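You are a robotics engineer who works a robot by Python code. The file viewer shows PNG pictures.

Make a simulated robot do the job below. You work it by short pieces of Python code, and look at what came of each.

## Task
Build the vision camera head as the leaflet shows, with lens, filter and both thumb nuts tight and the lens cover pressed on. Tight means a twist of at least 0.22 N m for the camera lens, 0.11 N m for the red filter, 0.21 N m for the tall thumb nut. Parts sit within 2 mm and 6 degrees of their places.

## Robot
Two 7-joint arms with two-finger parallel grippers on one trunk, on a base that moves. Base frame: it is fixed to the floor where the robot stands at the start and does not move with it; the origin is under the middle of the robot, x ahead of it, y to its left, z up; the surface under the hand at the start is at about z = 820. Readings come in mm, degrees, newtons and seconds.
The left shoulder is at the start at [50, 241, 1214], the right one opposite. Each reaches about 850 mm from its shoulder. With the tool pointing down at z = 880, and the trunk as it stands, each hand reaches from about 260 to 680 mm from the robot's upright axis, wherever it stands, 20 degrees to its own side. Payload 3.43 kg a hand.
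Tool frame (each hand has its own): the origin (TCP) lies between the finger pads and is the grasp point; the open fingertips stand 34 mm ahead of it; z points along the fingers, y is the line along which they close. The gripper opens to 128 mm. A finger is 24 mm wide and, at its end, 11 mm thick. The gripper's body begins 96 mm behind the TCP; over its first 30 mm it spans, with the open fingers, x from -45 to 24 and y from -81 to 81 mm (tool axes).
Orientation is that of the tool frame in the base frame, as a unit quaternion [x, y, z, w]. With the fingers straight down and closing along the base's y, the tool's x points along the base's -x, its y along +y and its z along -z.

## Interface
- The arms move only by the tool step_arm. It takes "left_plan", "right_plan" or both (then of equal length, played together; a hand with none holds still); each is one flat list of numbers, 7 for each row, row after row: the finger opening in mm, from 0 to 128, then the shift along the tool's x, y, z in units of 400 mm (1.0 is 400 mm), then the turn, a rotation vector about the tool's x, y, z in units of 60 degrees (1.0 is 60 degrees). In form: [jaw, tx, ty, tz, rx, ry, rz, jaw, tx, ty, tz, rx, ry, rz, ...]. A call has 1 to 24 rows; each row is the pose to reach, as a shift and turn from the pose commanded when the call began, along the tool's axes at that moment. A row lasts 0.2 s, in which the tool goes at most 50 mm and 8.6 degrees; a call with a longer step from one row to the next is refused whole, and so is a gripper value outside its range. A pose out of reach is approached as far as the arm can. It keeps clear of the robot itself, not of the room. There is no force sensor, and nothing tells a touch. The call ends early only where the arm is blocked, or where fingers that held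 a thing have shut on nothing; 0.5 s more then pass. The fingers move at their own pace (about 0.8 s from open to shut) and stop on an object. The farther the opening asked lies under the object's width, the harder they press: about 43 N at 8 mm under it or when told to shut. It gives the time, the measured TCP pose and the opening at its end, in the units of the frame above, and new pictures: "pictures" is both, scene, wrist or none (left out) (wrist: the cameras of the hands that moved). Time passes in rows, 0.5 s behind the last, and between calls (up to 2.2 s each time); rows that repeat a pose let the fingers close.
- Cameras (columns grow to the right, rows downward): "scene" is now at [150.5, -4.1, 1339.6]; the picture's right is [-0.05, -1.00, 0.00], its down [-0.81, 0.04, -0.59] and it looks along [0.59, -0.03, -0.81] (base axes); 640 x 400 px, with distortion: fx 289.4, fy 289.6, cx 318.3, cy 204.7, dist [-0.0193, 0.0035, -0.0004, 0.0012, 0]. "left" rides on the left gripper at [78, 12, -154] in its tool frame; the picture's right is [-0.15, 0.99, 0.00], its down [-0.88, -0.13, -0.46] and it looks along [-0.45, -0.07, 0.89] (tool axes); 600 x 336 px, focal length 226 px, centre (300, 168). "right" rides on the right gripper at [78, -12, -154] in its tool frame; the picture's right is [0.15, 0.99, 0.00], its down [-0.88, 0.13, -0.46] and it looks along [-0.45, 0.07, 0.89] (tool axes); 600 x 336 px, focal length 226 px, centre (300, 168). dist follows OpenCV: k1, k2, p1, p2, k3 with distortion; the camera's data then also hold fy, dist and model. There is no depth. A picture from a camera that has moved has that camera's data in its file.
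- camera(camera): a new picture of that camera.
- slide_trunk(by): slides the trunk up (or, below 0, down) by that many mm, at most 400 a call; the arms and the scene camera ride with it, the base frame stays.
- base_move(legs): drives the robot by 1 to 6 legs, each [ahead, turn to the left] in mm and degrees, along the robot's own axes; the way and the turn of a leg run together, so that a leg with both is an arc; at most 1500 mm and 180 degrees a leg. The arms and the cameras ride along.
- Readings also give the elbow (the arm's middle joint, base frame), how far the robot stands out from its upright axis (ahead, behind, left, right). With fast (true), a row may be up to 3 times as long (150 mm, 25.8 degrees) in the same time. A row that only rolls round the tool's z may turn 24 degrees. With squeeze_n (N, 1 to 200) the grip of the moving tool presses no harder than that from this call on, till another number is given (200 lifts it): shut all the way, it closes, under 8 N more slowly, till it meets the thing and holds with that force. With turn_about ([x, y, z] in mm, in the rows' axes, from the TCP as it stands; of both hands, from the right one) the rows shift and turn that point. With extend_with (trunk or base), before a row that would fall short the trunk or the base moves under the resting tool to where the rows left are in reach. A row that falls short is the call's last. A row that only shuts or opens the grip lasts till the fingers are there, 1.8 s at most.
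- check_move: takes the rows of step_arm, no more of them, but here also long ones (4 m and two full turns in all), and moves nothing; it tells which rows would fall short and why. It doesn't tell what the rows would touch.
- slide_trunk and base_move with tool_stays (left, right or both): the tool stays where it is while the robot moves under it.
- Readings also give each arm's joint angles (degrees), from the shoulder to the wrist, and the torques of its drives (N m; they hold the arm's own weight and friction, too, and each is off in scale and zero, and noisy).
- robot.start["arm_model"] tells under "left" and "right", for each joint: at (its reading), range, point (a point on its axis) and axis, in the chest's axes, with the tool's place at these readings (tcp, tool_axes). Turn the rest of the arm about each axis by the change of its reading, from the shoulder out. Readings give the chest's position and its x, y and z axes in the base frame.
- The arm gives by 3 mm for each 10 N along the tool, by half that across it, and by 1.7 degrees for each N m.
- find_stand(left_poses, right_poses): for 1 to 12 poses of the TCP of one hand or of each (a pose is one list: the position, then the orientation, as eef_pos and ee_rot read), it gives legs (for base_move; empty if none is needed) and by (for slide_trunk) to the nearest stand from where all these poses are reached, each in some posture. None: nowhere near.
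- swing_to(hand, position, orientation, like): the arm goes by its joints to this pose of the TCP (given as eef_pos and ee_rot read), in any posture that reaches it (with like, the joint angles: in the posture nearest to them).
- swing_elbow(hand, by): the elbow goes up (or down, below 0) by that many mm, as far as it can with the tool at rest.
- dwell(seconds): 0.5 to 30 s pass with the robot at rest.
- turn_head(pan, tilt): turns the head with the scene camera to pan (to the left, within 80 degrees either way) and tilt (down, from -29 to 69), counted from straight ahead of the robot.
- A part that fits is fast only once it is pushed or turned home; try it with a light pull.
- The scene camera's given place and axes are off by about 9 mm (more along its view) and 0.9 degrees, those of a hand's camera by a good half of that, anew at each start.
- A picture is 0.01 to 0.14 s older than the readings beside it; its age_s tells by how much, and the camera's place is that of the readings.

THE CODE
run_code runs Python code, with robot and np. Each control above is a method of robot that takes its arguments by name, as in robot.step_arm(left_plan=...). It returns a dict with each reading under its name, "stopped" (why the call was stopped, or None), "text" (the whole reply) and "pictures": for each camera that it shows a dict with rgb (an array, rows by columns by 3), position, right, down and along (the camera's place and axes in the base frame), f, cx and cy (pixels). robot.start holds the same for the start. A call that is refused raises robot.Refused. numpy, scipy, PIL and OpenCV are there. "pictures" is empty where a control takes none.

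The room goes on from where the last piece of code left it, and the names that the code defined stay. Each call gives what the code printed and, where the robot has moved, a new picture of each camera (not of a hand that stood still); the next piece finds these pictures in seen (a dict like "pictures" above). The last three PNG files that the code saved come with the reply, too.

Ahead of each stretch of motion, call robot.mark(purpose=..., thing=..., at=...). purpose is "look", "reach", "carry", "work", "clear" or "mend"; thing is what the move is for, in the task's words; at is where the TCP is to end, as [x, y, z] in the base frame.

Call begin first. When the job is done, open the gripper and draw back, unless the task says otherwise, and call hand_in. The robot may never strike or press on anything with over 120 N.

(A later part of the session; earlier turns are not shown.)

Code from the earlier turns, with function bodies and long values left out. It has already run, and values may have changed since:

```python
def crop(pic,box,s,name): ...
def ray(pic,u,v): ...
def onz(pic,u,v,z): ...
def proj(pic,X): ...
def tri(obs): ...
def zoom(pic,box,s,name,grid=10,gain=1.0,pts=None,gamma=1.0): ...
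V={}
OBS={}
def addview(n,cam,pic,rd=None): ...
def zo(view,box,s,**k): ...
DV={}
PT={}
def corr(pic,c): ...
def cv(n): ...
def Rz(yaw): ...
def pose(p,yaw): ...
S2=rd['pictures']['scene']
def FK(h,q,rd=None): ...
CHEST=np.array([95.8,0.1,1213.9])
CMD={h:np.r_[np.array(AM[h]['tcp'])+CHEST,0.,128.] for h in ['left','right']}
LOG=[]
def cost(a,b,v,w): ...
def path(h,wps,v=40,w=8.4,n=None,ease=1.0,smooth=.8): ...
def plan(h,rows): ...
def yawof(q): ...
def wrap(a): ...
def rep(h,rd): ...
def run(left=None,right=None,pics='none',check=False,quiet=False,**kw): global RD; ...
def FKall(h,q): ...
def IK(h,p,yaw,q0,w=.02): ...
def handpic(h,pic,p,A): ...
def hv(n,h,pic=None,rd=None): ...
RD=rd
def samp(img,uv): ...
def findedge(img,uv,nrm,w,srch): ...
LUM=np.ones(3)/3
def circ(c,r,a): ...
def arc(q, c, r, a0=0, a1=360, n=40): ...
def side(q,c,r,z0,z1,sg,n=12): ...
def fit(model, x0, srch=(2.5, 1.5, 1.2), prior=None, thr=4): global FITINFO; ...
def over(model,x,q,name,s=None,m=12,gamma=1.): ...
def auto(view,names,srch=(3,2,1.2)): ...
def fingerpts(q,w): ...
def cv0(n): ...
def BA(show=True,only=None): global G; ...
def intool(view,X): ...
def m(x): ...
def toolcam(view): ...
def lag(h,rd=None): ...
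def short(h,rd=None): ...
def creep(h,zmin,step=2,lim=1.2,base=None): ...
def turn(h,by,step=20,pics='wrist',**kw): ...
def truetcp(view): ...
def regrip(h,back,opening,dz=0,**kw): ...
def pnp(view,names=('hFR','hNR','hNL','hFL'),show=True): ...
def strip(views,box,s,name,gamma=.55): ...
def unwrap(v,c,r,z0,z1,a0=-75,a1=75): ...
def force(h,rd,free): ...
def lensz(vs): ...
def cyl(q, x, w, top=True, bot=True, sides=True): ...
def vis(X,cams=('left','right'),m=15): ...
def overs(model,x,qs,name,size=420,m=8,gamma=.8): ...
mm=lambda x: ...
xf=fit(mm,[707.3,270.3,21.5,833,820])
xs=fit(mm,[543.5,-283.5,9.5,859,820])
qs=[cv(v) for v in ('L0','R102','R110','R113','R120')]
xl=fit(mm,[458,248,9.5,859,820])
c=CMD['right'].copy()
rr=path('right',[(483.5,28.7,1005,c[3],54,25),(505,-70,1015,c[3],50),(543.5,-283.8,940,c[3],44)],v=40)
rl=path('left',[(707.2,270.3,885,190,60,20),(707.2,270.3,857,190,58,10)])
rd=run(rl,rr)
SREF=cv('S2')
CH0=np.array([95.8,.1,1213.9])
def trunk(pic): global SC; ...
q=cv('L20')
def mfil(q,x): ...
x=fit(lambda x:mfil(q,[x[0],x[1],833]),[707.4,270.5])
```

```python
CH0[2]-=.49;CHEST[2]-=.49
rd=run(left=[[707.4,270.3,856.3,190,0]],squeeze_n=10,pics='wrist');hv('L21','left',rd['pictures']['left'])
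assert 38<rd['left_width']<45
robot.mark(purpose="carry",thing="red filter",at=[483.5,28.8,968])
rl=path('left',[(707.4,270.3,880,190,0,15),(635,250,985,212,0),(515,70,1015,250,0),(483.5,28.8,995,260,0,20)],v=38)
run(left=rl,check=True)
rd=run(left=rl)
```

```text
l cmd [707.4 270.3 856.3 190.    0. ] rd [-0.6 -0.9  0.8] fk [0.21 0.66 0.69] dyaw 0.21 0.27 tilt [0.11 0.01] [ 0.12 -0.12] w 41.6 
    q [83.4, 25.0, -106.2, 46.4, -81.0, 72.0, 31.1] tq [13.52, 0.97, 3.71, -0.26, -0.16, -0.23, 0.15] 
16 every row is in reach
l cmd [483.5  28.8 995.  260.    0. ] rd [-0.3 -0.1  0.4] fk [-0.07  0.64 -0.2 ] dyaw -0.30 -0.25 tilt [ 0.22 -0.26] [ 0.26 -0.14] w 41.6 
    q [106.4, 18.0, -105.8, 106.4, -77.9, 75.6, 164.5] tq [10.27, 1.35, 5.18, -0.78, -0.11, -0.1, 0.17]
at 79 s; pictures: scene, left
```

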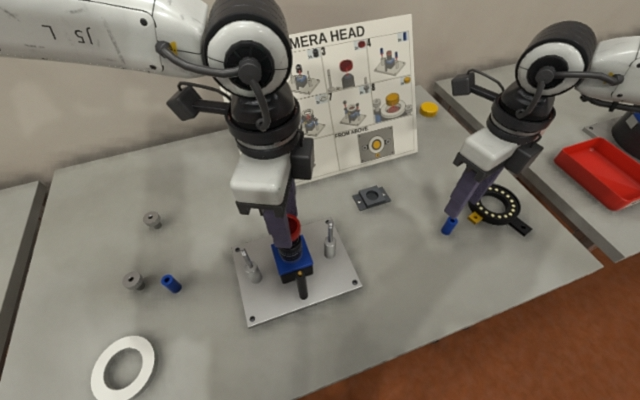

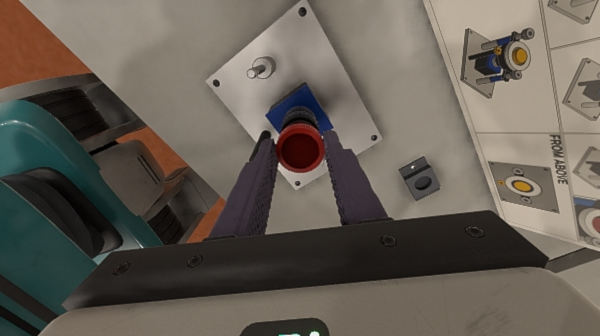

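```python
trunk(seen['scene']);hv('L22','left');pnp('L22');print(DV['L22'])
for v in ('L21','L22'):
    q=toolcam(v);x=fit(lambda x:mfil(q,[x[0],x[1],-23.9]),[0,0]);print(v,x,FITINFO)
print(intool('L22',[483.55,28.8,936]))
zoom(seen['left'],(200,0,400,200),5,'a.png',gamma=.7)
zoom(np.rot90(seen['left']['rgb'],1),(0,0,260,150),6,'b.png',grid=0)
```

```text
L22 4 true [483.36  28.68 994.89] -cmd [-0.14 -0.12 -0.11] dyaw -0.24 tilt [ 0.24 -0.2 ] cost 0.5
[-0.    0.32  0.38  0.    0.01 -0.04]
L21 [ 0.05 -0.02] {'n': 76, 'med': 0.11, 'sd': array([0.06, 0.07])}
L22 [-0.07 -0.  ] {'n': 79, 'med': 0.11, 'sd': array([0.06, 0.07])}
[ 0.31 -0.11 58.89]
at 79 s; pictures: a.png, b.png
```

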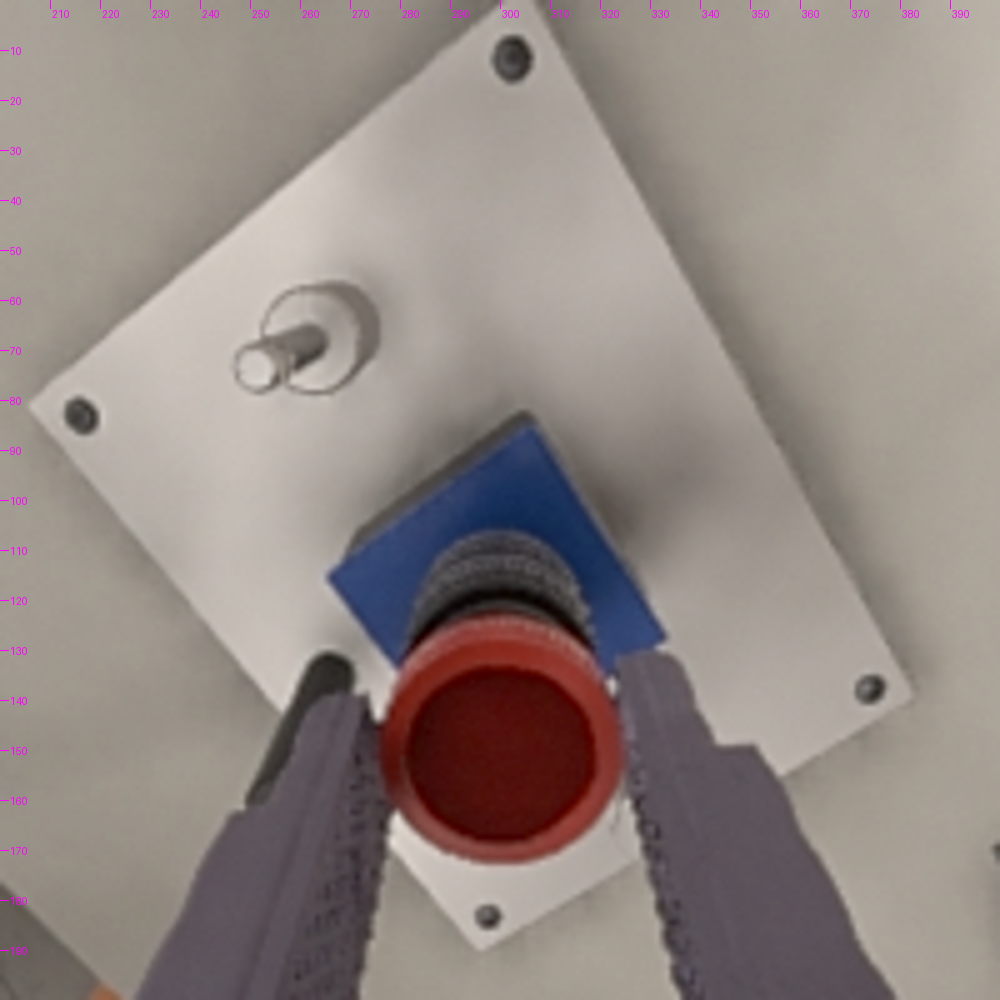

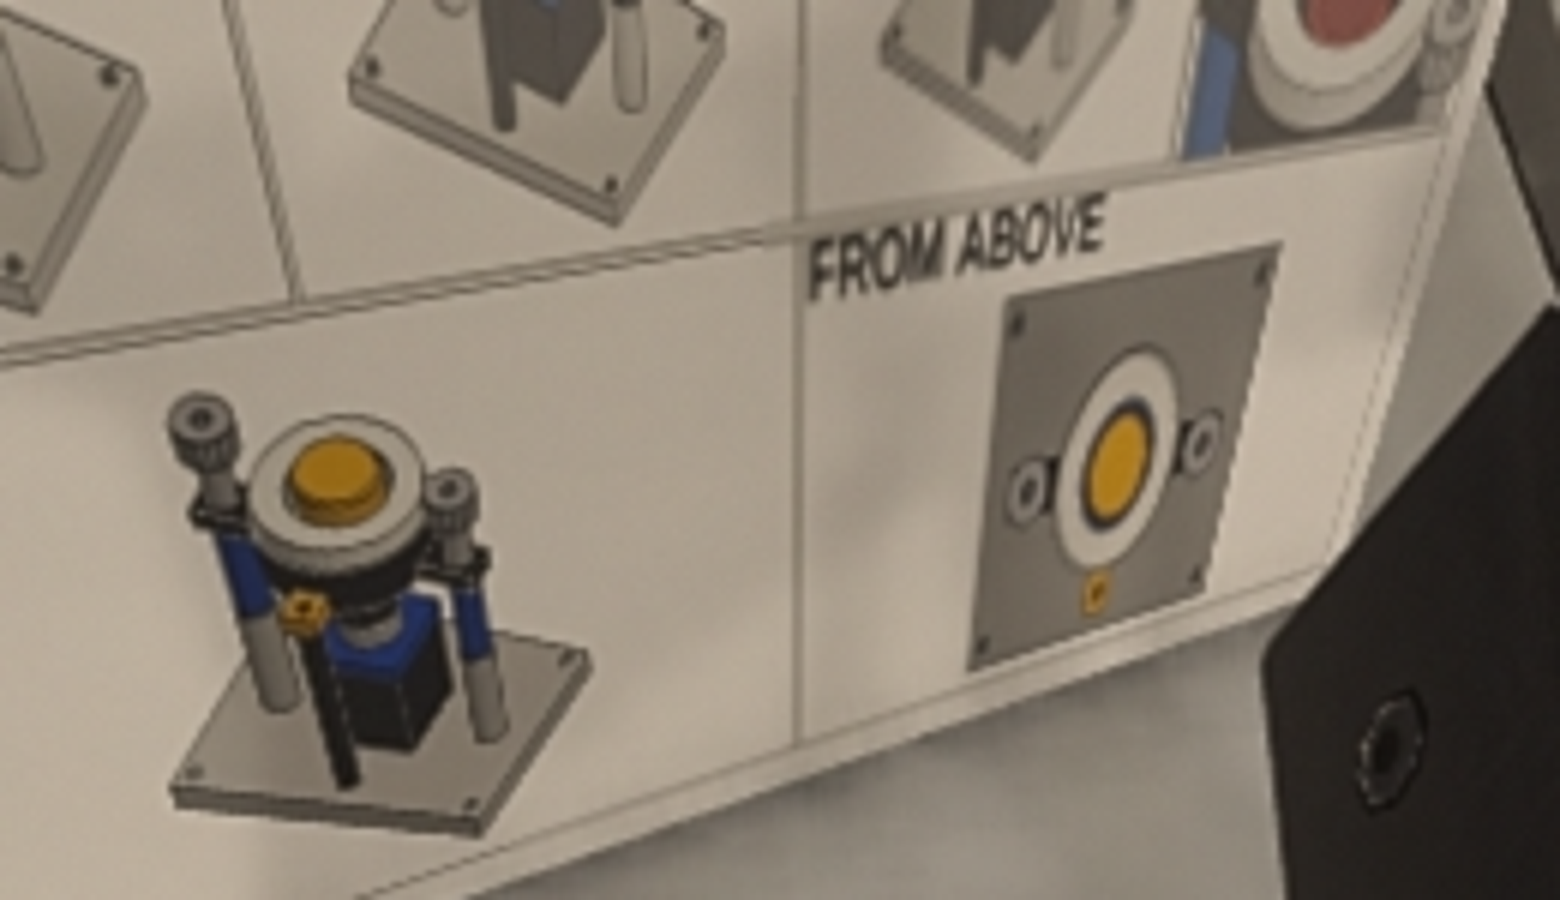

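```python
FREE={}
def setfree(h,k=1): FREE[h]=np.mean([r_[h+'_joint torques'] for r_ in LOG[-k:]],0)
def F(h,rd=None): return force(h,rd or RD,FREE[h])
def creep(h,zmin,step=2,lim=3.5,pics='none'):
    while CMD[h][2]>zmin+.01:
        c=CMD[h].copy();c[2]=max(zmin,c[2]-step);run(**{h:[c]},quiet=True,pics=pics);short(h);print('     F',F(h))
        if F(h)[2]>lim: return True
    return False
rd=run(left=path('left',[(483.55,28.85,974,260,0)],v=12));setfree('left',2)
print(creep('left',964,step=2.5))
```

```text
l cmd [483.55  28.85 974.   260.     0.  ] rd [-0.55 -1.15  0.5 ] fk [-1.2  -0.44  2.66] dyaw 0.02 0.08 tilt [ 0.16 -0.01] [ 0.18 -0.09] w 41.6 
    q [105.6, 17.1, -108.3, 106.4, -79.2, 73.0, 165.4] tq [10.41, 0.71, 4.98, -0.36, -0.18, -0.16, 0.15] 
z 971.5 yaw 260 fk [-0.88 -0.07  2.96] rd [ 0.25 -0.35  0.8 ] dyaw 0.18 0.15 tilt [ 0.32 -0.03] w 41.6 J7 165.5 tq [10.46, 0.25, 5.52, -0.41, -0.01, -0.09, 0.05]
     F [ 0.65  0.03 -1.03]
z 969.0 yaw 260 fk [-0.28 -0.43  4.39] rd [-0.05 -0.35  2.9 ] dyaw 0.02 0.18 tilt [ 0.24 -0.1 ] w 41.6 J7 165.5 tq [8.16, -1.03, 3.93, 0.02, -0.14, -0.36, 0.11]
     F [0.18 1.18 6.18]
True
at 82 s; pictures: scene, left
```

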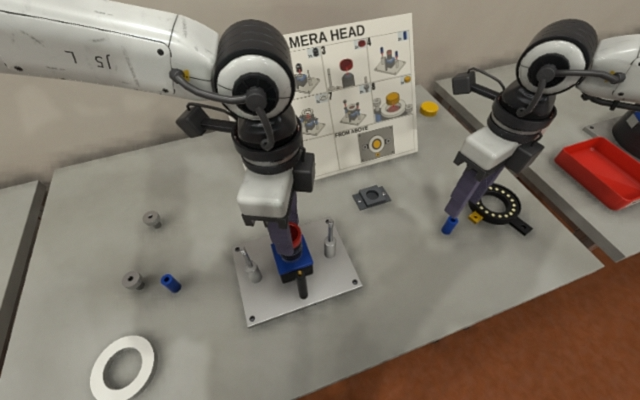

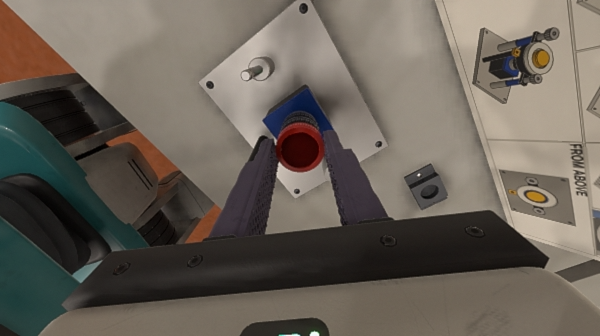

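```python
print(trunk(seen['scene']));hv('L23','left');pnp('L23')
def filhand(v):
    q=toolcam(v);return fit(lambda x:mfil(q,[x[0],x[1],-23.9]),[0,0])
print(filhand('L23'),intool('L23',[483.55,28.8,936]))
zoom(seen['scene'],(255,205,325,285),12,'a.png',gamma=.6)
strip(['L21','L22','L23'],(265,105,335,185),7,'b.png',.7)
```

```text
6.272668338333771
L23 4 true [483.42  28.42 971.16] -cmd [-0.13 -0.43  2.16] dyaw 0.17 tilt [ 0.25 -0.14] cost 1.2
[-0.75 -0.11] [ 0.45 -0.1  35.16]
at 82 s; pictures: a.png, b.png
```

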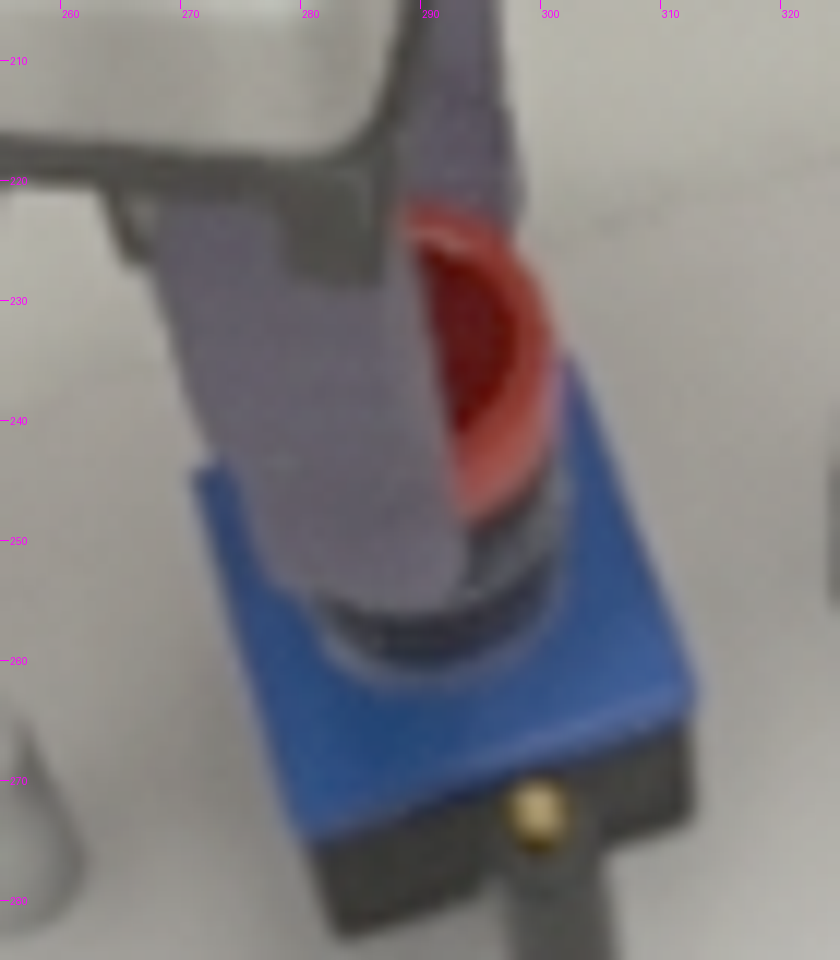

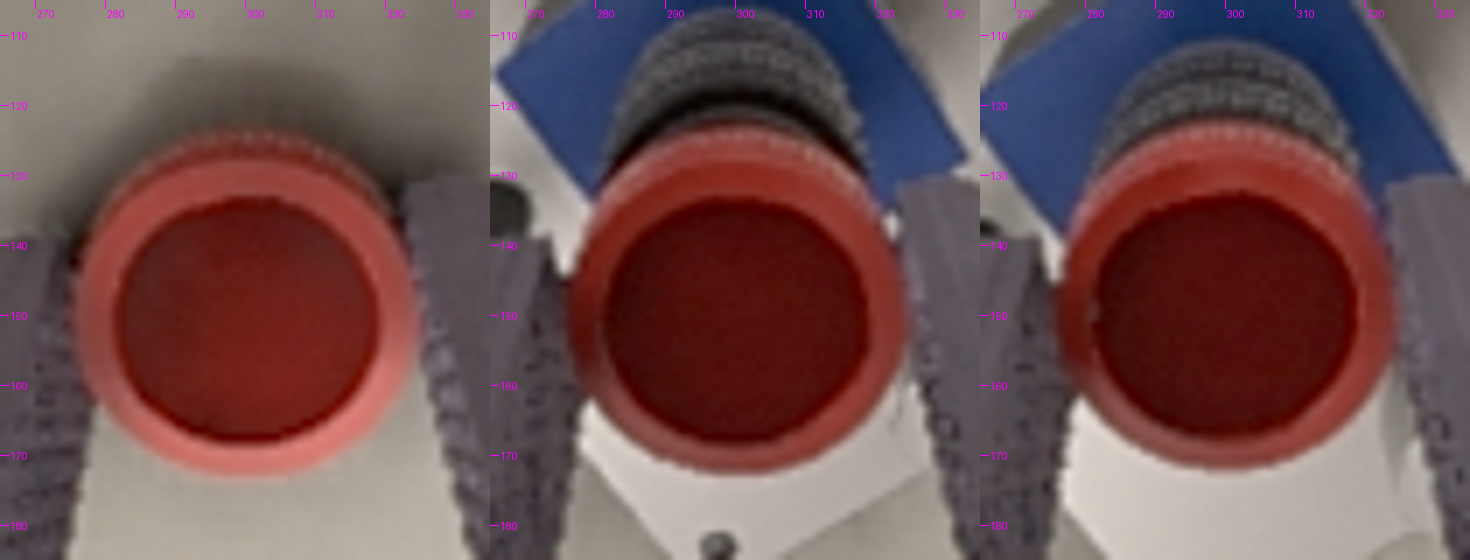

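```python
NV=[100]
def twist(h,rd=None):
    rd=rd or RD;t=rd[h+'_joint torques'][6];t=(t-.02) if h=='right' else (.11-t)
    return t,wrap(yawof(rd[h+'_ee_rot'])[0]-rd['cmd'][h][3])
def stroke(h,need,chunks=3,step=19):
    j=RD[h+'_joint angles'][6];room=(168-j) if h=='right' else (j+168);vs=[]
    for i in range(chunks):
        rd=turn(h,-room/chunks,step=step);NV[0]+=1;v=h[0].upper()+'s%d'%NV[0];hv(v,h,rd['pictures'][h]);vs.append(v);pnp(v)
        t,dy=twist(h);print('      F',F(h),'twist %.2f lag %.2f'%(t,dy))
        if t>need or dy>.55: return True,vs
    return False,vs
robot.mark(purpose="work",thing="red filter",at=[483.5,28.8,967])
ok,vs=stroke('left',.16);print(ok,[filhand(v) for v in vs])
```

```text
z 969.0 yaw 149 fk [-0.34  0.05  2.59] rd [-0.45  0.25  2.5 ] dyaw 0.06 0.07 tilt [0.17 0.19] w 41.6 J7 54.9 tq [8.93, 1.42, 4.5, -0.5, -0.56, -0.38, 0.13]
Ls101 4 true [483.04  28.89 970.54] -cmd [-0.51  0.04  1.54] dyaw 0.12 tilt [0.15 0.16] cost 1.2
      F [-1.54  0.85  4.24] twist -0.02 lag 0.06
z 969.0 yaw 38 fk [-0.14  0.    2.56] rd [0.05 0.35 2.  ] dyaw -0.11 -0.30 tilt [ 0.04 -0.11] w 41.6 J7 -56.5 tq [10.11, 1.23, 5.55, 0.43, -0.11, -0.22, 0.13]
Ls102 3 true [483.69  29.3  970.06] -cmd [0.14 0.45 1.06] dyaw -0.11 tilt [ 0.04 -0.08] cost 2.5
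      F [ 0.41  0.37 -0.35] twist -0.02 lag -0.11
z 969.0 yaw -74 fk [0.1  0.38 3.21] rd [-0.95 -0.05  1.4 ] dyaw -0.08 -0.07 tilt [-0.07 -0.09] w 41.6 J7 -167.5 tq [9.83, 1.54, 3.82, 0.48, -0.17, 0.25, 0.13]
Ls103 2 true [483.7   28.5  969.92] -cmd [ 0.15 -0.35  0.92] dyaw -0.05 tilt [-0.08 -0.11] cost 0.3
      F [ 0.29 -1.49  2.1 ] twist -0.02 lag -0.08
False [array([-0.53,  0.06]), array([-0.34, -0.01]), array([-0.39, -0.04])]
at 86 s; pictures: scene, left
```

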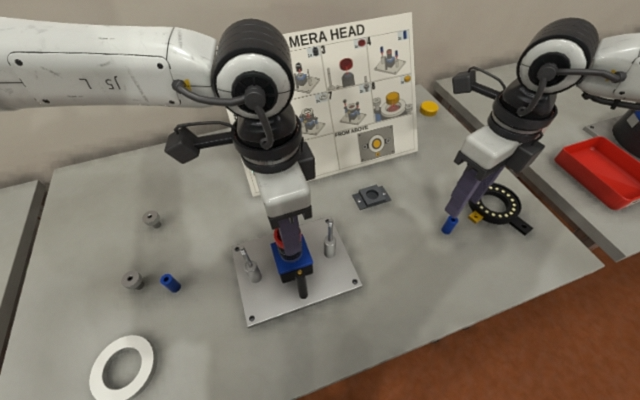

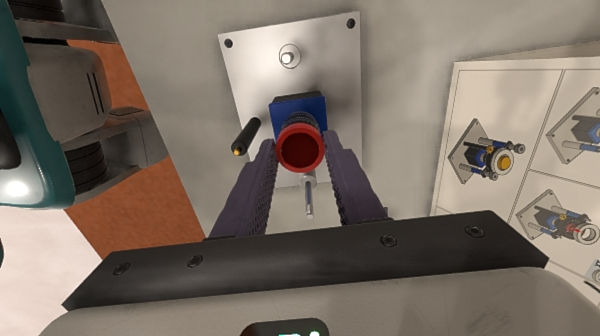

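```python
def regrip(h,back,opening,dz=0,**kw):
    c=CMD[h].copy();c[4]=opening;n=int(np.ceil((back-8)/23.9))
    rows=[c]+[c+[0,0,0,(back-8)*(i+1)/n,0] for i in range(n)]+[c+[0,0,dz,back,0]]
    e=rows[-1].copy();e[4]=0
    rd=run(**{h:rows+[e]},quiet=True,**kw);short(h);return rd
def filz(vs):
    qs=[cv(v) for v in vs]
    return fit(lambda x:sum([mfil(q,x) for q in qs],[]),[483.5,28.8,945],prior=lambda x:(x[:2]-[483.55,28.8])*(30 if len(vs)==1 else .3))
print(filz(vs))
for g in range(2):
    regrip('left',332,52,dz=-.6)
    ok,vs=stroke('left',.16);print(ok,filz(vs))
    if ok: break
```

```text
[483.43  28.93 946.23]
z 968.4 yaw 258 fk [ 0.02 -0.66  0.98] rd [-0.05 -0.55 -0.7 ] dyaw 0.22 0.19 tilt [0.18 0.15] w 41.2 J7 164.2 tq [10.88, 1.22, 4.78, -0.57, -0.14, -0.14, 0.16]
z 968.4 yaw 148 fk [-0.48  0.17  0.09] rd [ 0.95  0.25 -0.3 ] dyaw -0.29 -0.33 tilt [ 0.08 -0.14] w 41.2 J7 53.5 tq [10.12, 0.86, 5.69, -0.15, -0.13, -0.18, 0.06]
Ls104 4 true [482.94  29.1  968.23] -cmd [-0.61  0.25 -0.17] dyaw -0.18 tilt [ 0.09 -0.17] cost 3.7
      F [ 0.23  0.29 -0.58] twist 0.05 lag -0.29
z 968.4 yaw 37 fk [-0.14  0.18 -0.33] rd [ 0.45  0.75 -0.8 ] dyaw -0.20 -0.15 tilt [0.11 0.04] w 41.2 J7 -57.0 tq [9.46, 0.23, 5.43, 0.4, 0.01, -0.12, 0.09]
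Ls105 3 true [483.95  29.28 968.26] -cmd [ 0.4   0.43 -0.14] dyaw -0.12 tilt [0.03 0.01] cost 1.0
      F [0.95 0.22 0.47] twist 0.02 lag -0.20
z 968.4 yaw -74 fk [ 0.06 -0.43  0.32] rd [ 0.35  0.25 -1.  ] dyaw 0.12 -0.01 tilt [-0.16 -0.02] w 41.2 J7 -167.5 tq [12.45, 0.95, 6.89, 0.44, -0.09, 0.04, 0.17]
Ls106 2 true [483.84  28.32 968.06] -cmd [ 0.29 -0.53 -0.34] dyaw 0.04 tilt [-0.1  -0.06] cost 0.1
      F [ 0.6  -0.57 -6.47] twist -0.06 lag 0.12
False [483.48  28.9  945.7 ]
z 967.8 yaw 258 fk [ 0.02 -0.06  2.82] rd [0.05 0.45 0.2 ] dyaw 0.09 0.18 tilt [0.25 0.06] w 41.1 J7 163.9 tq [9.9, 0.55, 4.85, 0.09, 0.49, -0.03, 0.09]
z 967.8 yaw 148 fk [0.   0.03 1.93] rd [0.05 0.65 0.  ] dyaw -0.19 -0.27 tilt [ 0.08 -0.14] w 41.3 J7 53.3 tq [9.11, 0.23, 4.68, -0.06, -0.31, -0.28, 0.1]
Ls107 4 true [483.12  29.08 968.41] -cmd [-0.43  0.23  0.61] dyaw -0.22 tilt [ 0.06 -0.13] cost 0.3
      F [-0.39  0.72  3.23] twist 0.01 lag -0.19
z 967.8 yaw 37 fk [0.21 0.03 2.63] rd [ 0.35  0.65 -0.2 ] dyaw 0.05 0.00 tilt [-0.15  0.07] w 41.3 J7 -57.0 tq [10.18, 0.62, 5.66, -0.39, 0.0, -0.13, 0.15]
Ls108 3 true [483.78  28.95 968.3 ] -cmd [0.23 0.1  0.5 ] dyaw 0.04 tilt [-0.12  0.01] cost 0.1
      F [ 0.63  0.15 -0.96] twist -0.04 lag 0.05
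z 967.8 yaw -74 fk [-0.19 -0.54  1.09] rd [ 0.25  0.35 -0.5 ] dyaw 0.02 -0.03 tilt [0.07 0.09] w 41.3 J7 -167.3 tq [10.37, 0.26, 5.78, 0.93, -0.21, 0.02, 0.09]
Ls109 2 true [483.37  28.55 968.08] -cmd [-0.18 -0.3   0.28] dyaw 0.02 tilt [0.04 0.08] cost 0.3
      F [ 0.41 -0.31 -1.34] twist 0.02 lag 0.02
False [483.33  28.92 945.02]
at 108 s; pictures: scene
```

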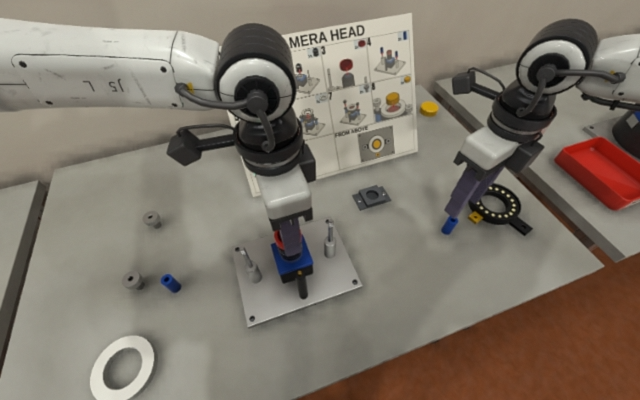

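```python
for g in range(3):
    regrip('left',332,52,dz=-.5)
    ok,vs=stroke('left',.16);print(ok,filz(vs))
    if ok: break
```

```text
z 967.3 yaw 258 fk [-0.11  0.93  1.08] rd [0.85 1.65 1.4 ] dyaw -0.17 -0.16 tilt [ 0.23 -0.11] w 41.3 J7 163.6 tq [10.26, 0.63, 4.92, -0.22, -0.05, 0.0, 0.1]
z 967.3 yaw 148 fk [0.73 0.09 1.37] rd [-0.25 -1.05 -0.4 ] dyaw -0.02 0.03 tilt [0.03 0.11] w 41.4 J7 53.8 tq [10.95, 0.62, 4.99, 0.19, 0.02, -0.07, 0.08]
Ls110 4 true [483.61  28.68 967.2 ] -cmd [ 0.06 -0.17 -0.1 ] dyaw 0.04 tilt [0.08 0.09] cost 0.6
      F [ 0.83 -0.19 -1.04] twist 0.03 lag -0.02
z 967.3 yaw 37 fk [-0.7  -0.86  1.37] rd [ 0.35 -0.25  0.3 ] dyaw 0.01 -0.09 tilt [-0.04  0.11] w 41.3 J7 -56.6 tq [10.16, -0.15, 5.79, -0.09, -0.14, -0.2, -0.01]
Ls111 3 true [483.28  28.61 966.78] -cmd [-0.27 -0.24 -0.52] dyaw -0.01 tilt [-0.09  0.04] cost 0.6
      F [ 0.3   0.53 -0.63] twist 0.12 lag 0.01
z 967.3 yaw -73 fk [-0.1   0.57  1.4 ] rd [0.05 0.45 0.4 ] dyaw 0.29 0.16 tilt [ 0.09 -0.07] w 41.8 J7 -166.7 tq [10.17, -1.25, 5.58, 0.95, 0.18, -0.08, -0.02]
Ls112 2 true [483.21  28.81 967.31] -cmd [-0.34 -0.04  0.01] dyaw 0.27 tilt [ 0.1  -0.08] cost 1.0
      F [ 1.82  0.29 -1.16] twist 0.13 lag 0.29
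False [483.47  28.81 944.7 ]
z 966.8 yaw 259 fk [-0.52 -0.94  1.22] rd [ 0.15 -1.15  0.2 ] dyaw 0.08 -0.01 tilt [0.25 0.06] w 41.5 J7 164.6 tq [10.2, 0.82, 5.64, -0.28, -0.01, -0.13, 0.12]
z 966.8 yaw 148 fk [0.12 0.07 1.8 ] rd [-0.15 -0.65  1.6 ] dyaw 0.16 0.17 tilt [0.17 0.19] w 41.5 J7 54.1 tq [10.75, -0.36, 5.24, 0.87, -0.35, 0.0, 0.02]
Ls113 4 true [483.25  28.79 967.04] -cmd [-0.3  -0.06  0.24] dyaw 0.22 tilt [0.14 0.14] cost 1.4
      F [-0.06 -0.25 -0.35] twist 0.09 lag 0.16
z 966.8 yaw 37 fk [-0.77  0.18  1.28] rd [-0.45 -0.65  1.7 ] dyaw 0.13 0.15 tilt [0. 0.] w 41.5 J7 -56.6 tq [9.94, 0.88, 5.4, 0.43, -0.16, -0.27, 0.01]
Ls114 3 true [483.72  28.73 967.23] -cmd [ 0.17 -0.12  0.43] dyaw 0.20 tilt [-0.03 -0.02] cost 1.3
      F [0.25 0.6  0.37] twist 0.10 lag 0.13
z 966.8 yaw -74 fk [-0.32  0.77  1.49] rd [ 1.25 -0.05  0.8 ] dyaw 0.22 0.13 tilt [-0.14 -0.18] w 41.8 J7 -167.5 tq [11.02, 0.04, 5.29, 0.46, -0.17, -0.21, 0.15]
Ls115 2 true [483.6   29.1  967.21] -cmd [0.05 0.25 0.41] dyaw 0.19 tilt [-0.1  -0.21] cost 0.1
      F [ 0.27  0.42 -1.05] twist -0.04 lag 0.22
False [483.5   28.8  944.73]
z 966.3 yaw 258 fk [0.71 1.15 1.42] rd [0.45 1.65 0.8 ] dyaw 0.19 0.27 tilt [-0.02 -0.16] w 41.3 J7 163.7 tq [9.84, 0.09, 5.18, 0.63, 0.15, 0.03, 0.08]
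z 966.3 yaw 148 fk [ 0.36 -0.26  1.61] rd [0.85 0.35 0.2 ] dyaw 0.10 0.14 tilt [-0.11  0.03] w 41.3 J7 53.6 tq [10.37, 0.46, 5.46, 0.26, -0.11, -0.41, 0.09]
Ls116 4 true [483.44  28.87 966.31] -cmd [-0.11  0.02  0.01] dyaw 0.12 tilt [-0.11  0.07] cost 0.3
      F [ 0.33  1.13 -0.05] twist 0.02 lag 0.10
z 966.3 yaw 37 fk [0.32 0.76 1.65] rd [0.75 0.75 0.5 ] dyaw 0.02 0.11 tilt [ 0.4  -0.11] w 41.5 J7 -56.4 tq [10.31, 0.37, 5.37, 0.92, 0.24, -0.1, 0.09]
Ls117 3 true [483.7   29.37 966.9 ] -cmd [0.15 0.52 0.6 ] dyaw 0.07 tilt [ 0.39 -0.09] cost 0.4
      F [ 1.85  0.06 -1.17] twist 0.02 lag 0.02
z 966.3 yaw -74 fk [-0.29  0.14  1.93] rd [0.65 0.45 0.3 ] dyaw 0.33 0.42 tilt [-0.14 -0.18] w 41.6 J7 -166.9 tq [10.31, 0.65, 5.38, 0.43, -0.3, -0.21, -0.02]
Ls118 2 true [483.7   28.82 966.7 ] -cmd [ 0.15 -0.03  0.4 ] dyaw 0.41 tilt [-0.12 -0.15] cost 0.5
      F [-0.2   0.39 -0.01] twist 0.13 lag 0.33
False [483.46  28.89 944.56]
at 138 s; pictures: scene
```

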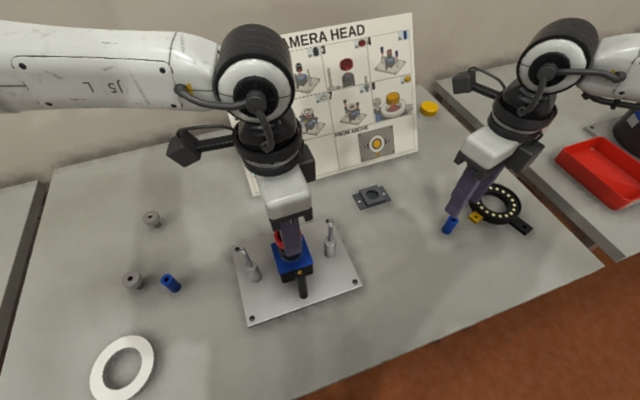

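```python
regrip('left',54,52,dz=0,squeeze_n=17)
rd=turn('left',-20,step=10);print(twist('left'))
```

```text
z 966.3 yaw -20 fk [-0.3  -0.19  0.6 ] rd [0.65 0.35 0.5 ] dyaw 0.05 -0.03 tilt [0.25 0.07] w 41.3 J7 -113.1 tq [10.14, 1.01, 5.55, 0.68, -0.08, -0.19, 0.11]
z 966.3 yaw -40 fk [-0.03 -0.15  0.39] rd [ 0.65  0.45 -0.2 ] dyaw 0.35 0.26 tilt [ 0.22 -0.08] w 41.7 J7 -132.9 tq [10.21, 0.66, 5.35, 0.57, -0.24, -0.05, -0.08]
(0.19, np.float64(0.34640410345687656))
at 142 s; pictures: scene, left
```

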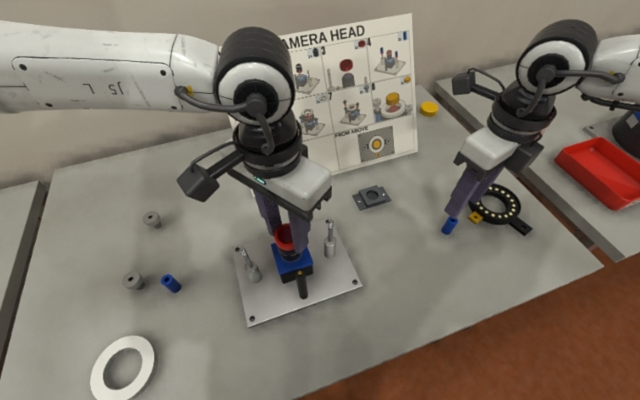

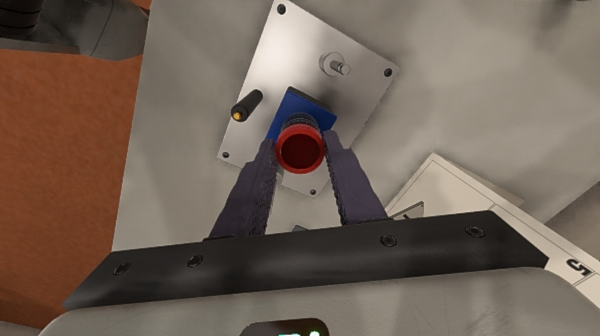

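```python
def rest(h,n=4):
    o=[]
    for i in range(n):
        r_=robot.dwell(seconds=.5);r_['cmd']=RD['cmd'];o.append(twist(h,r_))
    print(np.array(o).T,np.mean(o,0));return np.mean(o,0)
rest('left')
print(np.mean([r_['left_joint torques'][6] for r_ in LOG[:30]]),np.std([r_['left_joint torques'][6] for r_ in LOG[:30]]),np.mean([r_['right_joint torques'][6] for r_ in LOG[-25:]]))
```

```text
[[0.15 0.09 0.14 0.13]
 [0.35 0.35 0.35 0.35]] [0.13 0.35]
0.12866666666666665 0.03844765561412324 -0.0031999999999999997
at 144 s; pictures: scene
```

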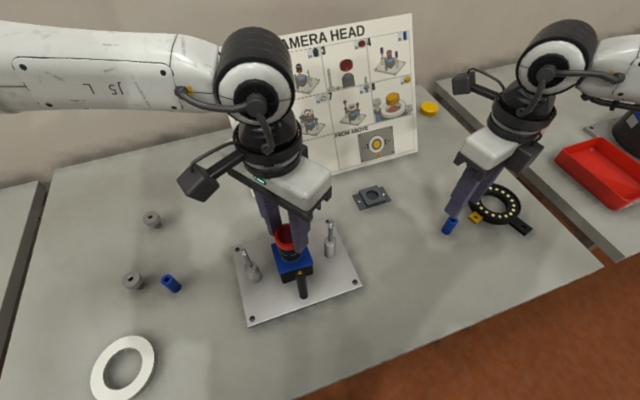

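```python
def twist(h,rd=None):
    rd=rd or RD;t=rd[h+'_joint torques'][6];t=t if h=='right' else (.125-t)
    return t,wrap(yawof(rd[h+'_ee_rot'])[0]-rd['cmd'][h][3])
rd=turn('left',-1.5,step=.5);print(twist('left'));rest('left',2)
```

```text
z 966.3 yaw -41 fk [-0.02 -0.26  0.35] rd [ 0.45  0.45 -0.2 ] dyaw 0.76 0.64 tilt [ 0.18 -0.19] w 41.2 J7 -133.9 tq [10.23, -1.24, 5.82, 0.68, -0.03, -0.41, -0.14]
(0.265, np.float64(0.7597323175892541))
[[0.18 0.24]
 [0.65 0.65]] [0.21 0.65]
at 146 s; pictures: scene
```

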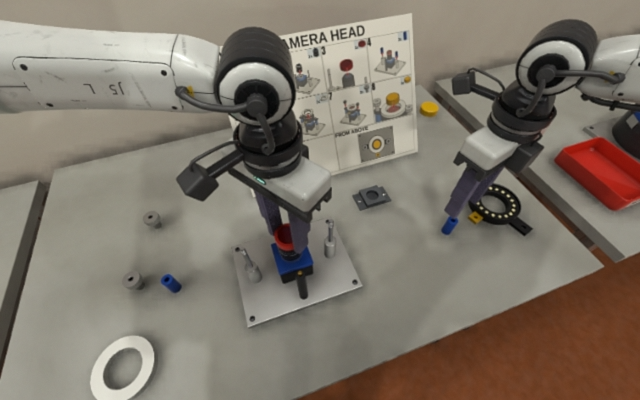

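```python
robot.mark(purpose="clear",thing="red filter",at=[483.5,28.8,1005])
c=CMD['left'].copy();c[4]=54
run(left=[c],quiet=True)
robot.mark(purpose="reach",thing="blue spacers",at=[543.5,-283.8,876])
rl=path('left',[(483.5,28.8,1002,c[3],54,22),(474,110,1005,-20,46),(458.6,247.9,920,16,38),(458.6,247.9,876,16,36,12)],v=38)
rr=path('right',[(543.5,-283.8,876,CMD['right'][3],36)],v=10)
run(rl,rr,check=True)
rd=run(rl,rr)
```

```text
15 every row is in reach
l cmd [458.6 247.9 876.   16.   36. ] rd [0.2 1.3 0.6] fk [0.19 0.59 0.59] dyaw 0.10 0.05 tilt [0. 0.] [0.02 0.09] w 37.1 
    q [88.0, 59.2, -109.7, 122.0, -102.7, 72.6, -99.0] tq [7.81, -0.09, 4.48, 1.47, -0.16, -0.15, 0.06] 
r cmd [ 543.5 -283.8  876.  -149.5   36. ] rd [-0.2 -0.1 -0.4] fk [-0.19  0.21  0.41] dyaw -0.01 -0.15 tilt [-0.05 -0.25] [-0.19 -0.14] w 36.0 
    q [85.2, 55.1, -103.4, 102.1, -96.5, 73.9, 17.9] tq [13.26, 0.61, 6.55, 0.73, 0.08, 0.0, -0.02]
at 150 s; pictures: scene, right, left
```

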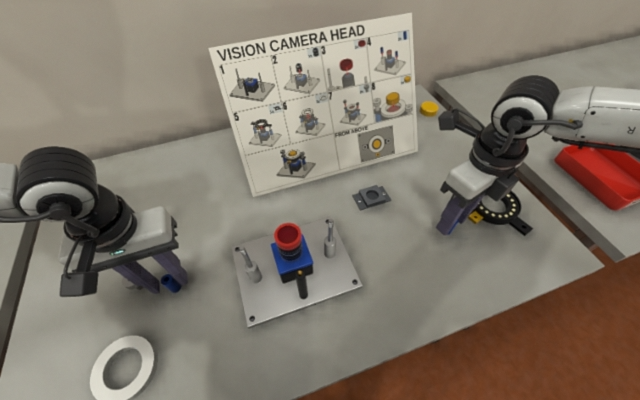

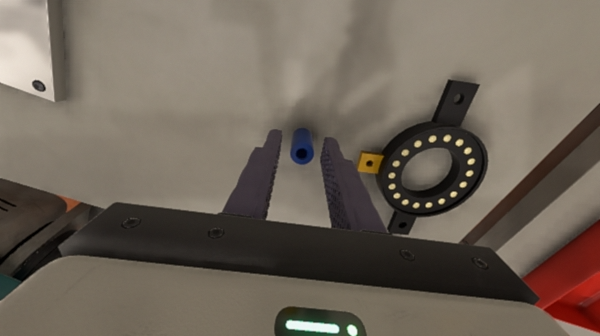

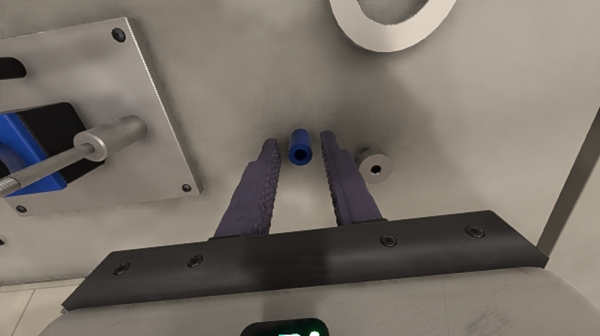

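```python
print(trunk(seen['scene']));hv('L30','left');hv('R30','right');pnp('L30');pnp('R30')
import time;t0=time.time()
keep={v:OBS[v] for v in V if v.startswith(('R10','R11','R12','R13')) or (v.startswith('Ls') and int(v[2:])>109)}
for v in keep: OBS[v]={}
BA(only=['mount','stL','stR','pin','hFL','hFR','hNL','hNR']);print(time.time()-t0)
for v in keep: pnp(v,show=False)
def msp(q,x,zt):
    return [(q,arc(q,[x[0],x[1],zt],x[4]),[0,0,1]),(q,arc(q,[x[0],x[1],zt],9.45,125,235,15),LUM),(q,arc(q,[x[2],x[3],zt-40],9.45,-65,65,15),LUM)]
for v in ('L30','R30'):
    q=cv(v);x=fit(lambda x:msp(q,x,860.4),[*CMD[V[v]['cam']][:2],*CMD[V[v]['cam']][:2],4.3]);print(v,x,FITINFO,intool(v,[x[0],x[1],860.4]),intool(v,[x[2],x[3],820.4]))
def mstud(qs,x):
    return sum([[(q,side(q,x,x[2],836,870,sg,10),None) for sg in (1,-1)]+[(q,side(q,x,x[3],900,942,sg,12),None) for sg in (1,-1)] for q in qs],[])
qs=[cv(v) for v in ('L30','R80','R81','R131','R101','R111','R3')]
x=fit(lambda x:mstud(qs,x),[463.6,98,11,3.8],srch=(1.5,1.2));print(x,FITINFO);overs(lambda x:mstud(qs,x),x,qs[:4],'a.png');stL=x[:2]
qs=[cv(v) for v in ('R3','R4','R82','Ls102','Ls101','Ls105','Ls104')]
x=fit(lambda x:mstud(qs,x),[503.2,-40.4,11,3.8],srch=(1.5,1.2));print(x,FITINFO);overs(lambda x:mstud(qs,x),x,qs[:4],'b.png');stR=x[:2]
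print((stL+stR)/2,np.linalg.norm(stL-stR),np.degrees(np.arctan2(*(stL-stR)[::-1]))-90)
qs=[cv(v) for v in ('R3','R4')]
print('post top',fit(lambda x:[(q,arc(q,[*stR,x[0]],11,-70,70),-LUM) for q in qs],[876]),FITINFO)
```

```text
6.1854942829727095
L30 2 true [459.03 247.95 875.71] -cmd [ 0.43  0.05 -0.29] dyaw 0.09 tilt [0.   0.04] cost 0.1
R30 0 true [ 543.41 -283.69  876.16] -cmd [-0.09  0.11  0.16] dyaw -0.08 tilt [-0.12 -0.2 ] cost 0.0
cost 57.38698019026898 588 267 G [11.53  1.   34.04]
scene [ 6.42  2.82 12.27  0.58 -0.4   1.07] [1.08 1.33 0.99 0.13 0.11 0.08]
left [-0.66  2.44  0.89 -0.17 -0.01 -0.11] [0.25 0.41 0.78 0.07 0.05 0.05]
right [-0.27  4.72  0.09  0.05 -0.15 -0.32] [0.21 0.38 0.76 0.05 0.05 0.05]
mount [483.48  28.83 891.68] [0.18 0.19 0.83] S0:0.1 L0:0.1 R0:0.2 S2:0.1 L2:0.0 R2:0.1 R3:0.0
stL [463.92  98.1  945.71] [0.25 0.26 0.86] R80:0.1 R81:0.0
stR [502.93 -40.44 945.72] [0.22 0.21 0.86] R3:0.5 R6:0.5 R7:0.5 R82:0.5
pin [425.76  12.12 930.43] [0.27 0.28 1.05] S2:0.2 R6:0.2 R7:0.3 R80:0.2
hFL [523.81 138.22 832.07] [0.21 0.23 0.83] S0:0.1 L0:0.1 R0:0.2 S2:0.0 L2:0.1 R2:0.0 R3:0.1 R6:0.1 R7:0.0 R80:0.1 R81:0.0 R82:0.2 L22:0.0 L23:0.0 Ls101:0.1 Ls103:0.0 Ls104:0.0 Ls106:0.0 Ls107:0.1 Ls109:0.0 L30:0.0
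hFR [575.59 -42.43 832.05] [0.19 0.17 0.83] L0:0.1 L2:0.1 R2:0.1 R3:0.1 R4:0.1 L4:0.0 R5:0.0 R6:0.0 R7:0.1 R80:0.0 R81:0.1 R82:0.1 R9:0.0 L22:0.0 L23:0.1 Ls101:0.0 Ls102:0.1 Ls104:0.1 Ls105:0.1 Ls107:0.1 Ls108:0.0
hNL [391.2  100.18 832.07] [0.23 0.23 0.83] S0:0.1 L0:0.1 R0:0.1 S2:0.1 L2:0.0 R2:0.1 R3:0.1 R6:0.0 R7:0.1 R80:0.1 R81:0.0 R82:0.1 L22:0.1 L23:0.0 Ls101:0.1 Ls102:0.0 Ls103:0.0 Ls104:0.0 Ls105:0.0 Ls106:0.0 Ls107:0.0 Ls108:0.0 Ls109:0.0 L30:0.0
hNR [443.   -80.46 832.03] [0.2  0.19 0.83] S0:0.0 L0:0.1 R0:0.1 S2:0.1 L2:0.1 R2:0.1 R6:0.1 R7:0.1 R80:0.1 R81:0.1 R82:0.1 R9:0.0 R20:0.0 L22:0.0 L23:0.0 Ls101:0.1 Ls102:0.1 Ls104:0.0 Ls105:0.0 Ls107:0.0 Ls108:0.0
Ls103 [ 0.02  0.06  0.46 -0.03  0.01 -0.  ]
Ls104 [-0.11  0.19  0.13 -0.01  0.06 -0.12]
Ls105 [-0.02  0.4   0.02 -0.02  0.02 -0.03]
Ls106 [ 0.18  0.01  0.27 -0.02 -0.01  0.06]
Ls107 [ 0.09  0.08  0.26 -0.04 -0.02  0.03]
Ls108 [ 0.02 -0.22  0.55 -0.   -0.01  0.02]
Ls109 [-0.05 -0.1   0.    0.01  0.01 -0.02]
L30 [-0.22  0.03  0.32 -0.   -0.   -0.  ]
1.6934669017791748
L30 [458.55 248.11 458.06 248.11   5.28] {'n': 70, 'med': 0.1, 'sd': array([0.07, 0.06, 0.11, 0.15, 0.05])} [ 0.32  0.21 15.59] [ 0.8   0.31 55.59]
R30 [ 543.27 -283.76  543.87 -283.57    4.8 ] {'n': 70, 'med': 0.11, 'sd': array([0.08, 0.12, 0.14, 0.12, 0.1 ])} [-0.09 -0.04 15.76] [ 0.66  0.02 55.76]
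[463.87  98.15  10.74   3.82] {'n': 252, 'med': 0.11, 'sd': array([0.05, 0.02, 0.04, 0.03])}
[503.36 -40.48  10.89   3.96] {'n': 268, 'med': 0.12, 'sd': array([0.04, 0.03, 0.03, 0.03])}
[483.61  28.84] 144.1455919902051 15.901009249882378
post top [880.83] {'n': 61, 'med': 0.17, 'sd': array([0.06])}
at 150 s; pictures: a.png, b.png
```

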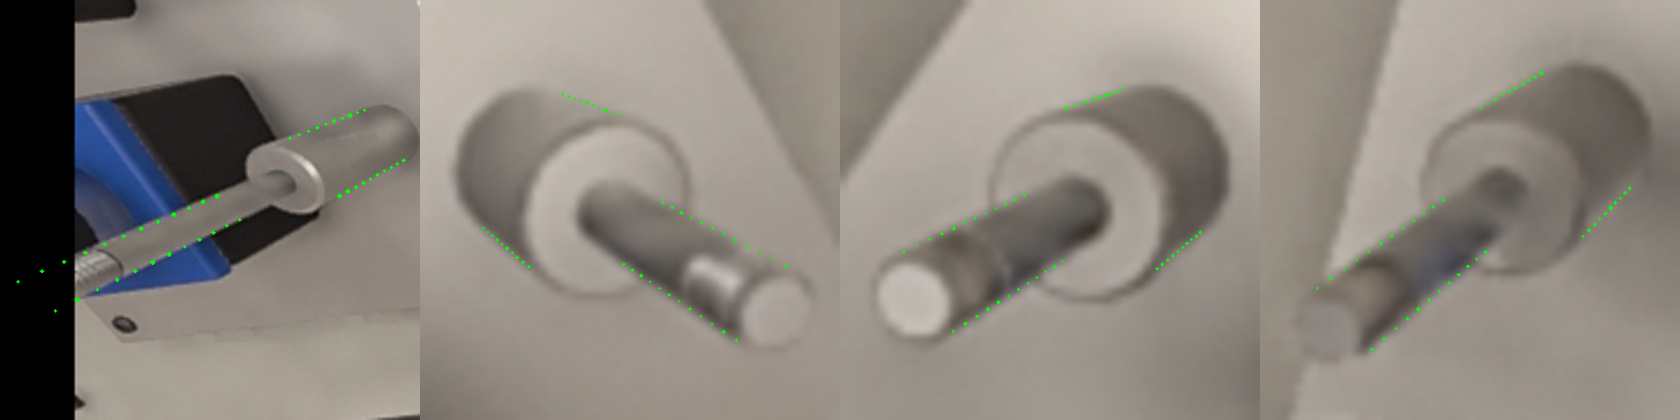

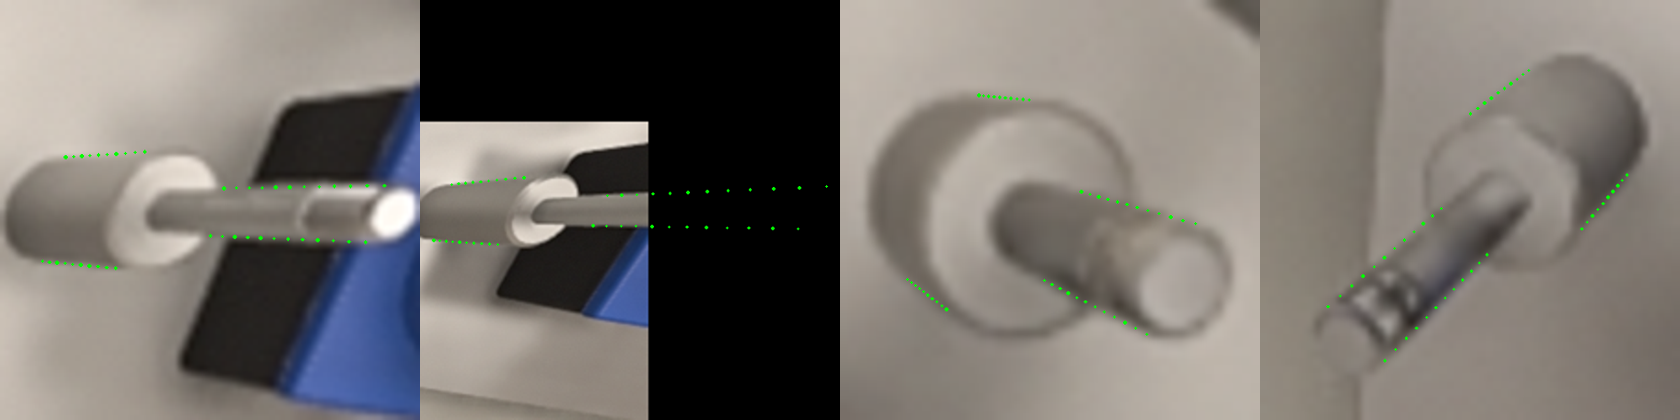

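```python
stL=np.array([463.8,98.1]);stR=np.array([503.3,-40.45]);CEN=np.array([483.55,28.83])
cl=CMD['left'].copy();cr=CMD['right'].copy();cl[4]=cr[4]=0
rd=run([cl],[cr],squeeze_n=15,pics='wrist');hv('L31','left',rd['pictures']['left']);hv('R31','right',rd['pictures']['right'])
assert 15<rd['left_width']<22 and 15<rd['right_width']<22
robot.mark(purpose="carry",thing="blue spacer",at=[*stR,936])
rr=path('right',[(543.5,-283.8,900,cr[3],0,15),(520,-140,1015,cr[3],0),(*stR,1020,cr[3],0,28),(*stR,1010,cr[3],0,10)],v=36)
rl=path('left',[(458.6,247.9,900,16,0,12),(458.6,247.9,1015,16,0)],v=16)
run(rl,rr,check=True)
rd=run(rl,rr)
```

```text
l cmd [458.6 247.9 876.   16.    0. ] rd [0.1 1.3 1. ] fk [-0.15 -0.29  1.07] dyaw -0.02 -0.01 tilt [-0.11 -0.02] [ 0.   -0.04] w 19.7 
    q [88.0, 59.2, -109.6, 122.1, -102.6, 72.6, -99.0] tq [7.1, 0.3, 4.55, 0.95, -0.14, -0.2, 0.14] 
r cmd [ 543.5 -283.8  876.  -149.5    0. ] rd [-0.2 -0.1 -0.4] fk [-0.19  0.21  0.32] dyaw -0.01 -0.15 tilt [-0.05 -0.25] [-0.19 -0.14] w 19.0 
    q [85.2, 55.1, -103.4, 102.1, -96.5, 73.9, 17.9] tq [13.31, 0.23, 6.68, 0.74, 0.06, 0.02, 0.0] 
14 every row is in reach
l cmd [ 458.6  247.9 1015.    16.     0. ] rd [0.9 0.5 0.1] fk [0.15 0.32 0.98] dyaw 0.10 0.06 tilt [0. 0.] [-0.06  0.03] w 19.7 
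    q [103.7, 62.1, -98.9, 125.5, -82.9, 89.0, -101.1] tq [7.36, -2.18, 4.92, 0.11, -0.14, -0.12, 0.12] 
r cmd [ 503.3   -40.45 1010.   -149.5     0.  ] rd [ 0.3  -0.95 -0.7 ] fk [ 0.83 -0.34  0.94] dyaw -0.12 -0.19 tilt [-0.05 -0.25] [-0.15 -0.16] w 19.0 
    q [97.7, 21.0, -93.8, 102.7, -83.1, 87.6, 51.0] tq [14.46, 0.43, 6.74, -0.14, -0.02, -0.06, 0.0]
at 155 s; pictures: scene, right, left
```

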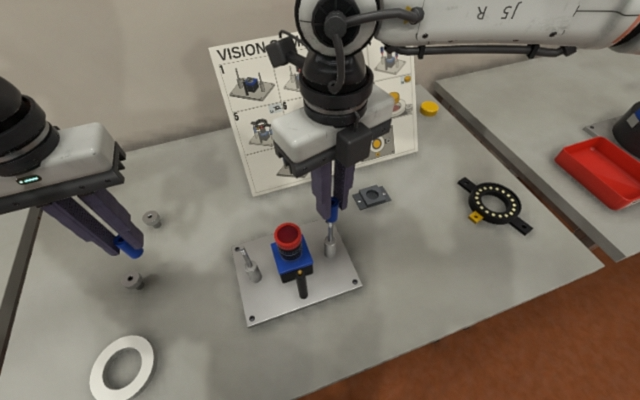

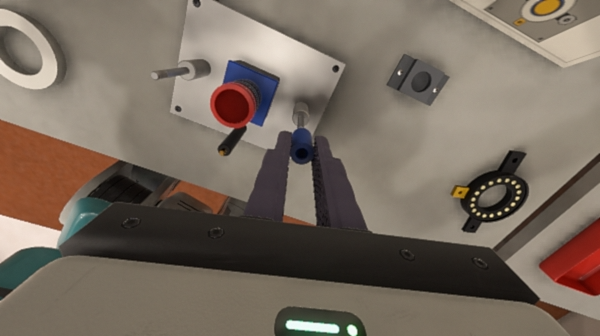

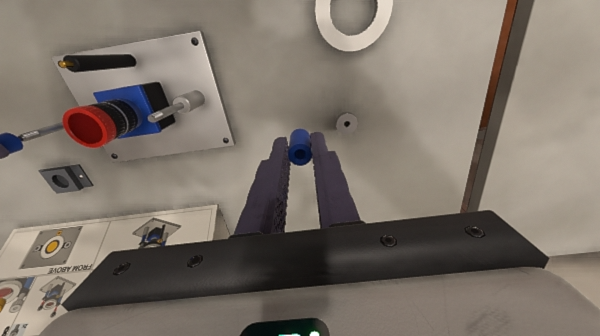

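```python
print(trunk(seen['scene']));hv('L32','left');hv('R32','right');pnp('L32');p,A=pnp('R32')
def sphand(v):
    q=toolcam(v);return fit(lambda x:msp(q,x,-15.7),[0,0,0,0,5])
for v in ('R30','R31','R32','L30','L31','L32'): print(v,sphand(v))
print(intool('R32',[*stR,945.7]),p+A@[0,0,55.7])
pts=np.array([[*stR,z] for z in np.arange(880,1000,5.)])
zoom(SC,(310,180,360,260),12,'a.png',pts=proj(SC,pts),gamma=.7)
zoom(cv('L32'),(0,110,75,170),14,'b.png',pts=proj(cv('L32'),pts),gamma=.7)
zoom(cv('R32'),(270,95,335,175),12,'c.png',pts=proj(cv('R32'),pts),gamma=.7)
```

```text
5.1173393074556985
L32 3 true [ 459.48  247.83 1014.8 ] -cmd [ 0.88 -0.07 -0.2 ] dyaw 0.06 tilt [-0.03  0.03] cost 0.7
R32 2 true [ 504.19  -40.81 1009.65] -cmd [ 0.89 -0.36 -0.35] dyaw -0.16 tilt [-0.1 -0.2] cost 0.0
R30 [ 0.07 -0.04 -0.68  0.02  4.8 ]
R31 [-0.14 -0.58 -0.69 -0.23  4.63]
R32 [-0.08 -0.16 -0.57 -0.15  5.09]
L30 [-0.27  0.19 -0.76  0.32  5.28]
L31 [-0.18  0.05 -0.83 -0.06  5.42]
L32 [-1.18  0.05 -0.8  -0.04  4.54]
[-0.38 -0.9  63.95] [504.1  -41.01 953.95]
at 155 s; pictures: a.png, b.png, c.png
```

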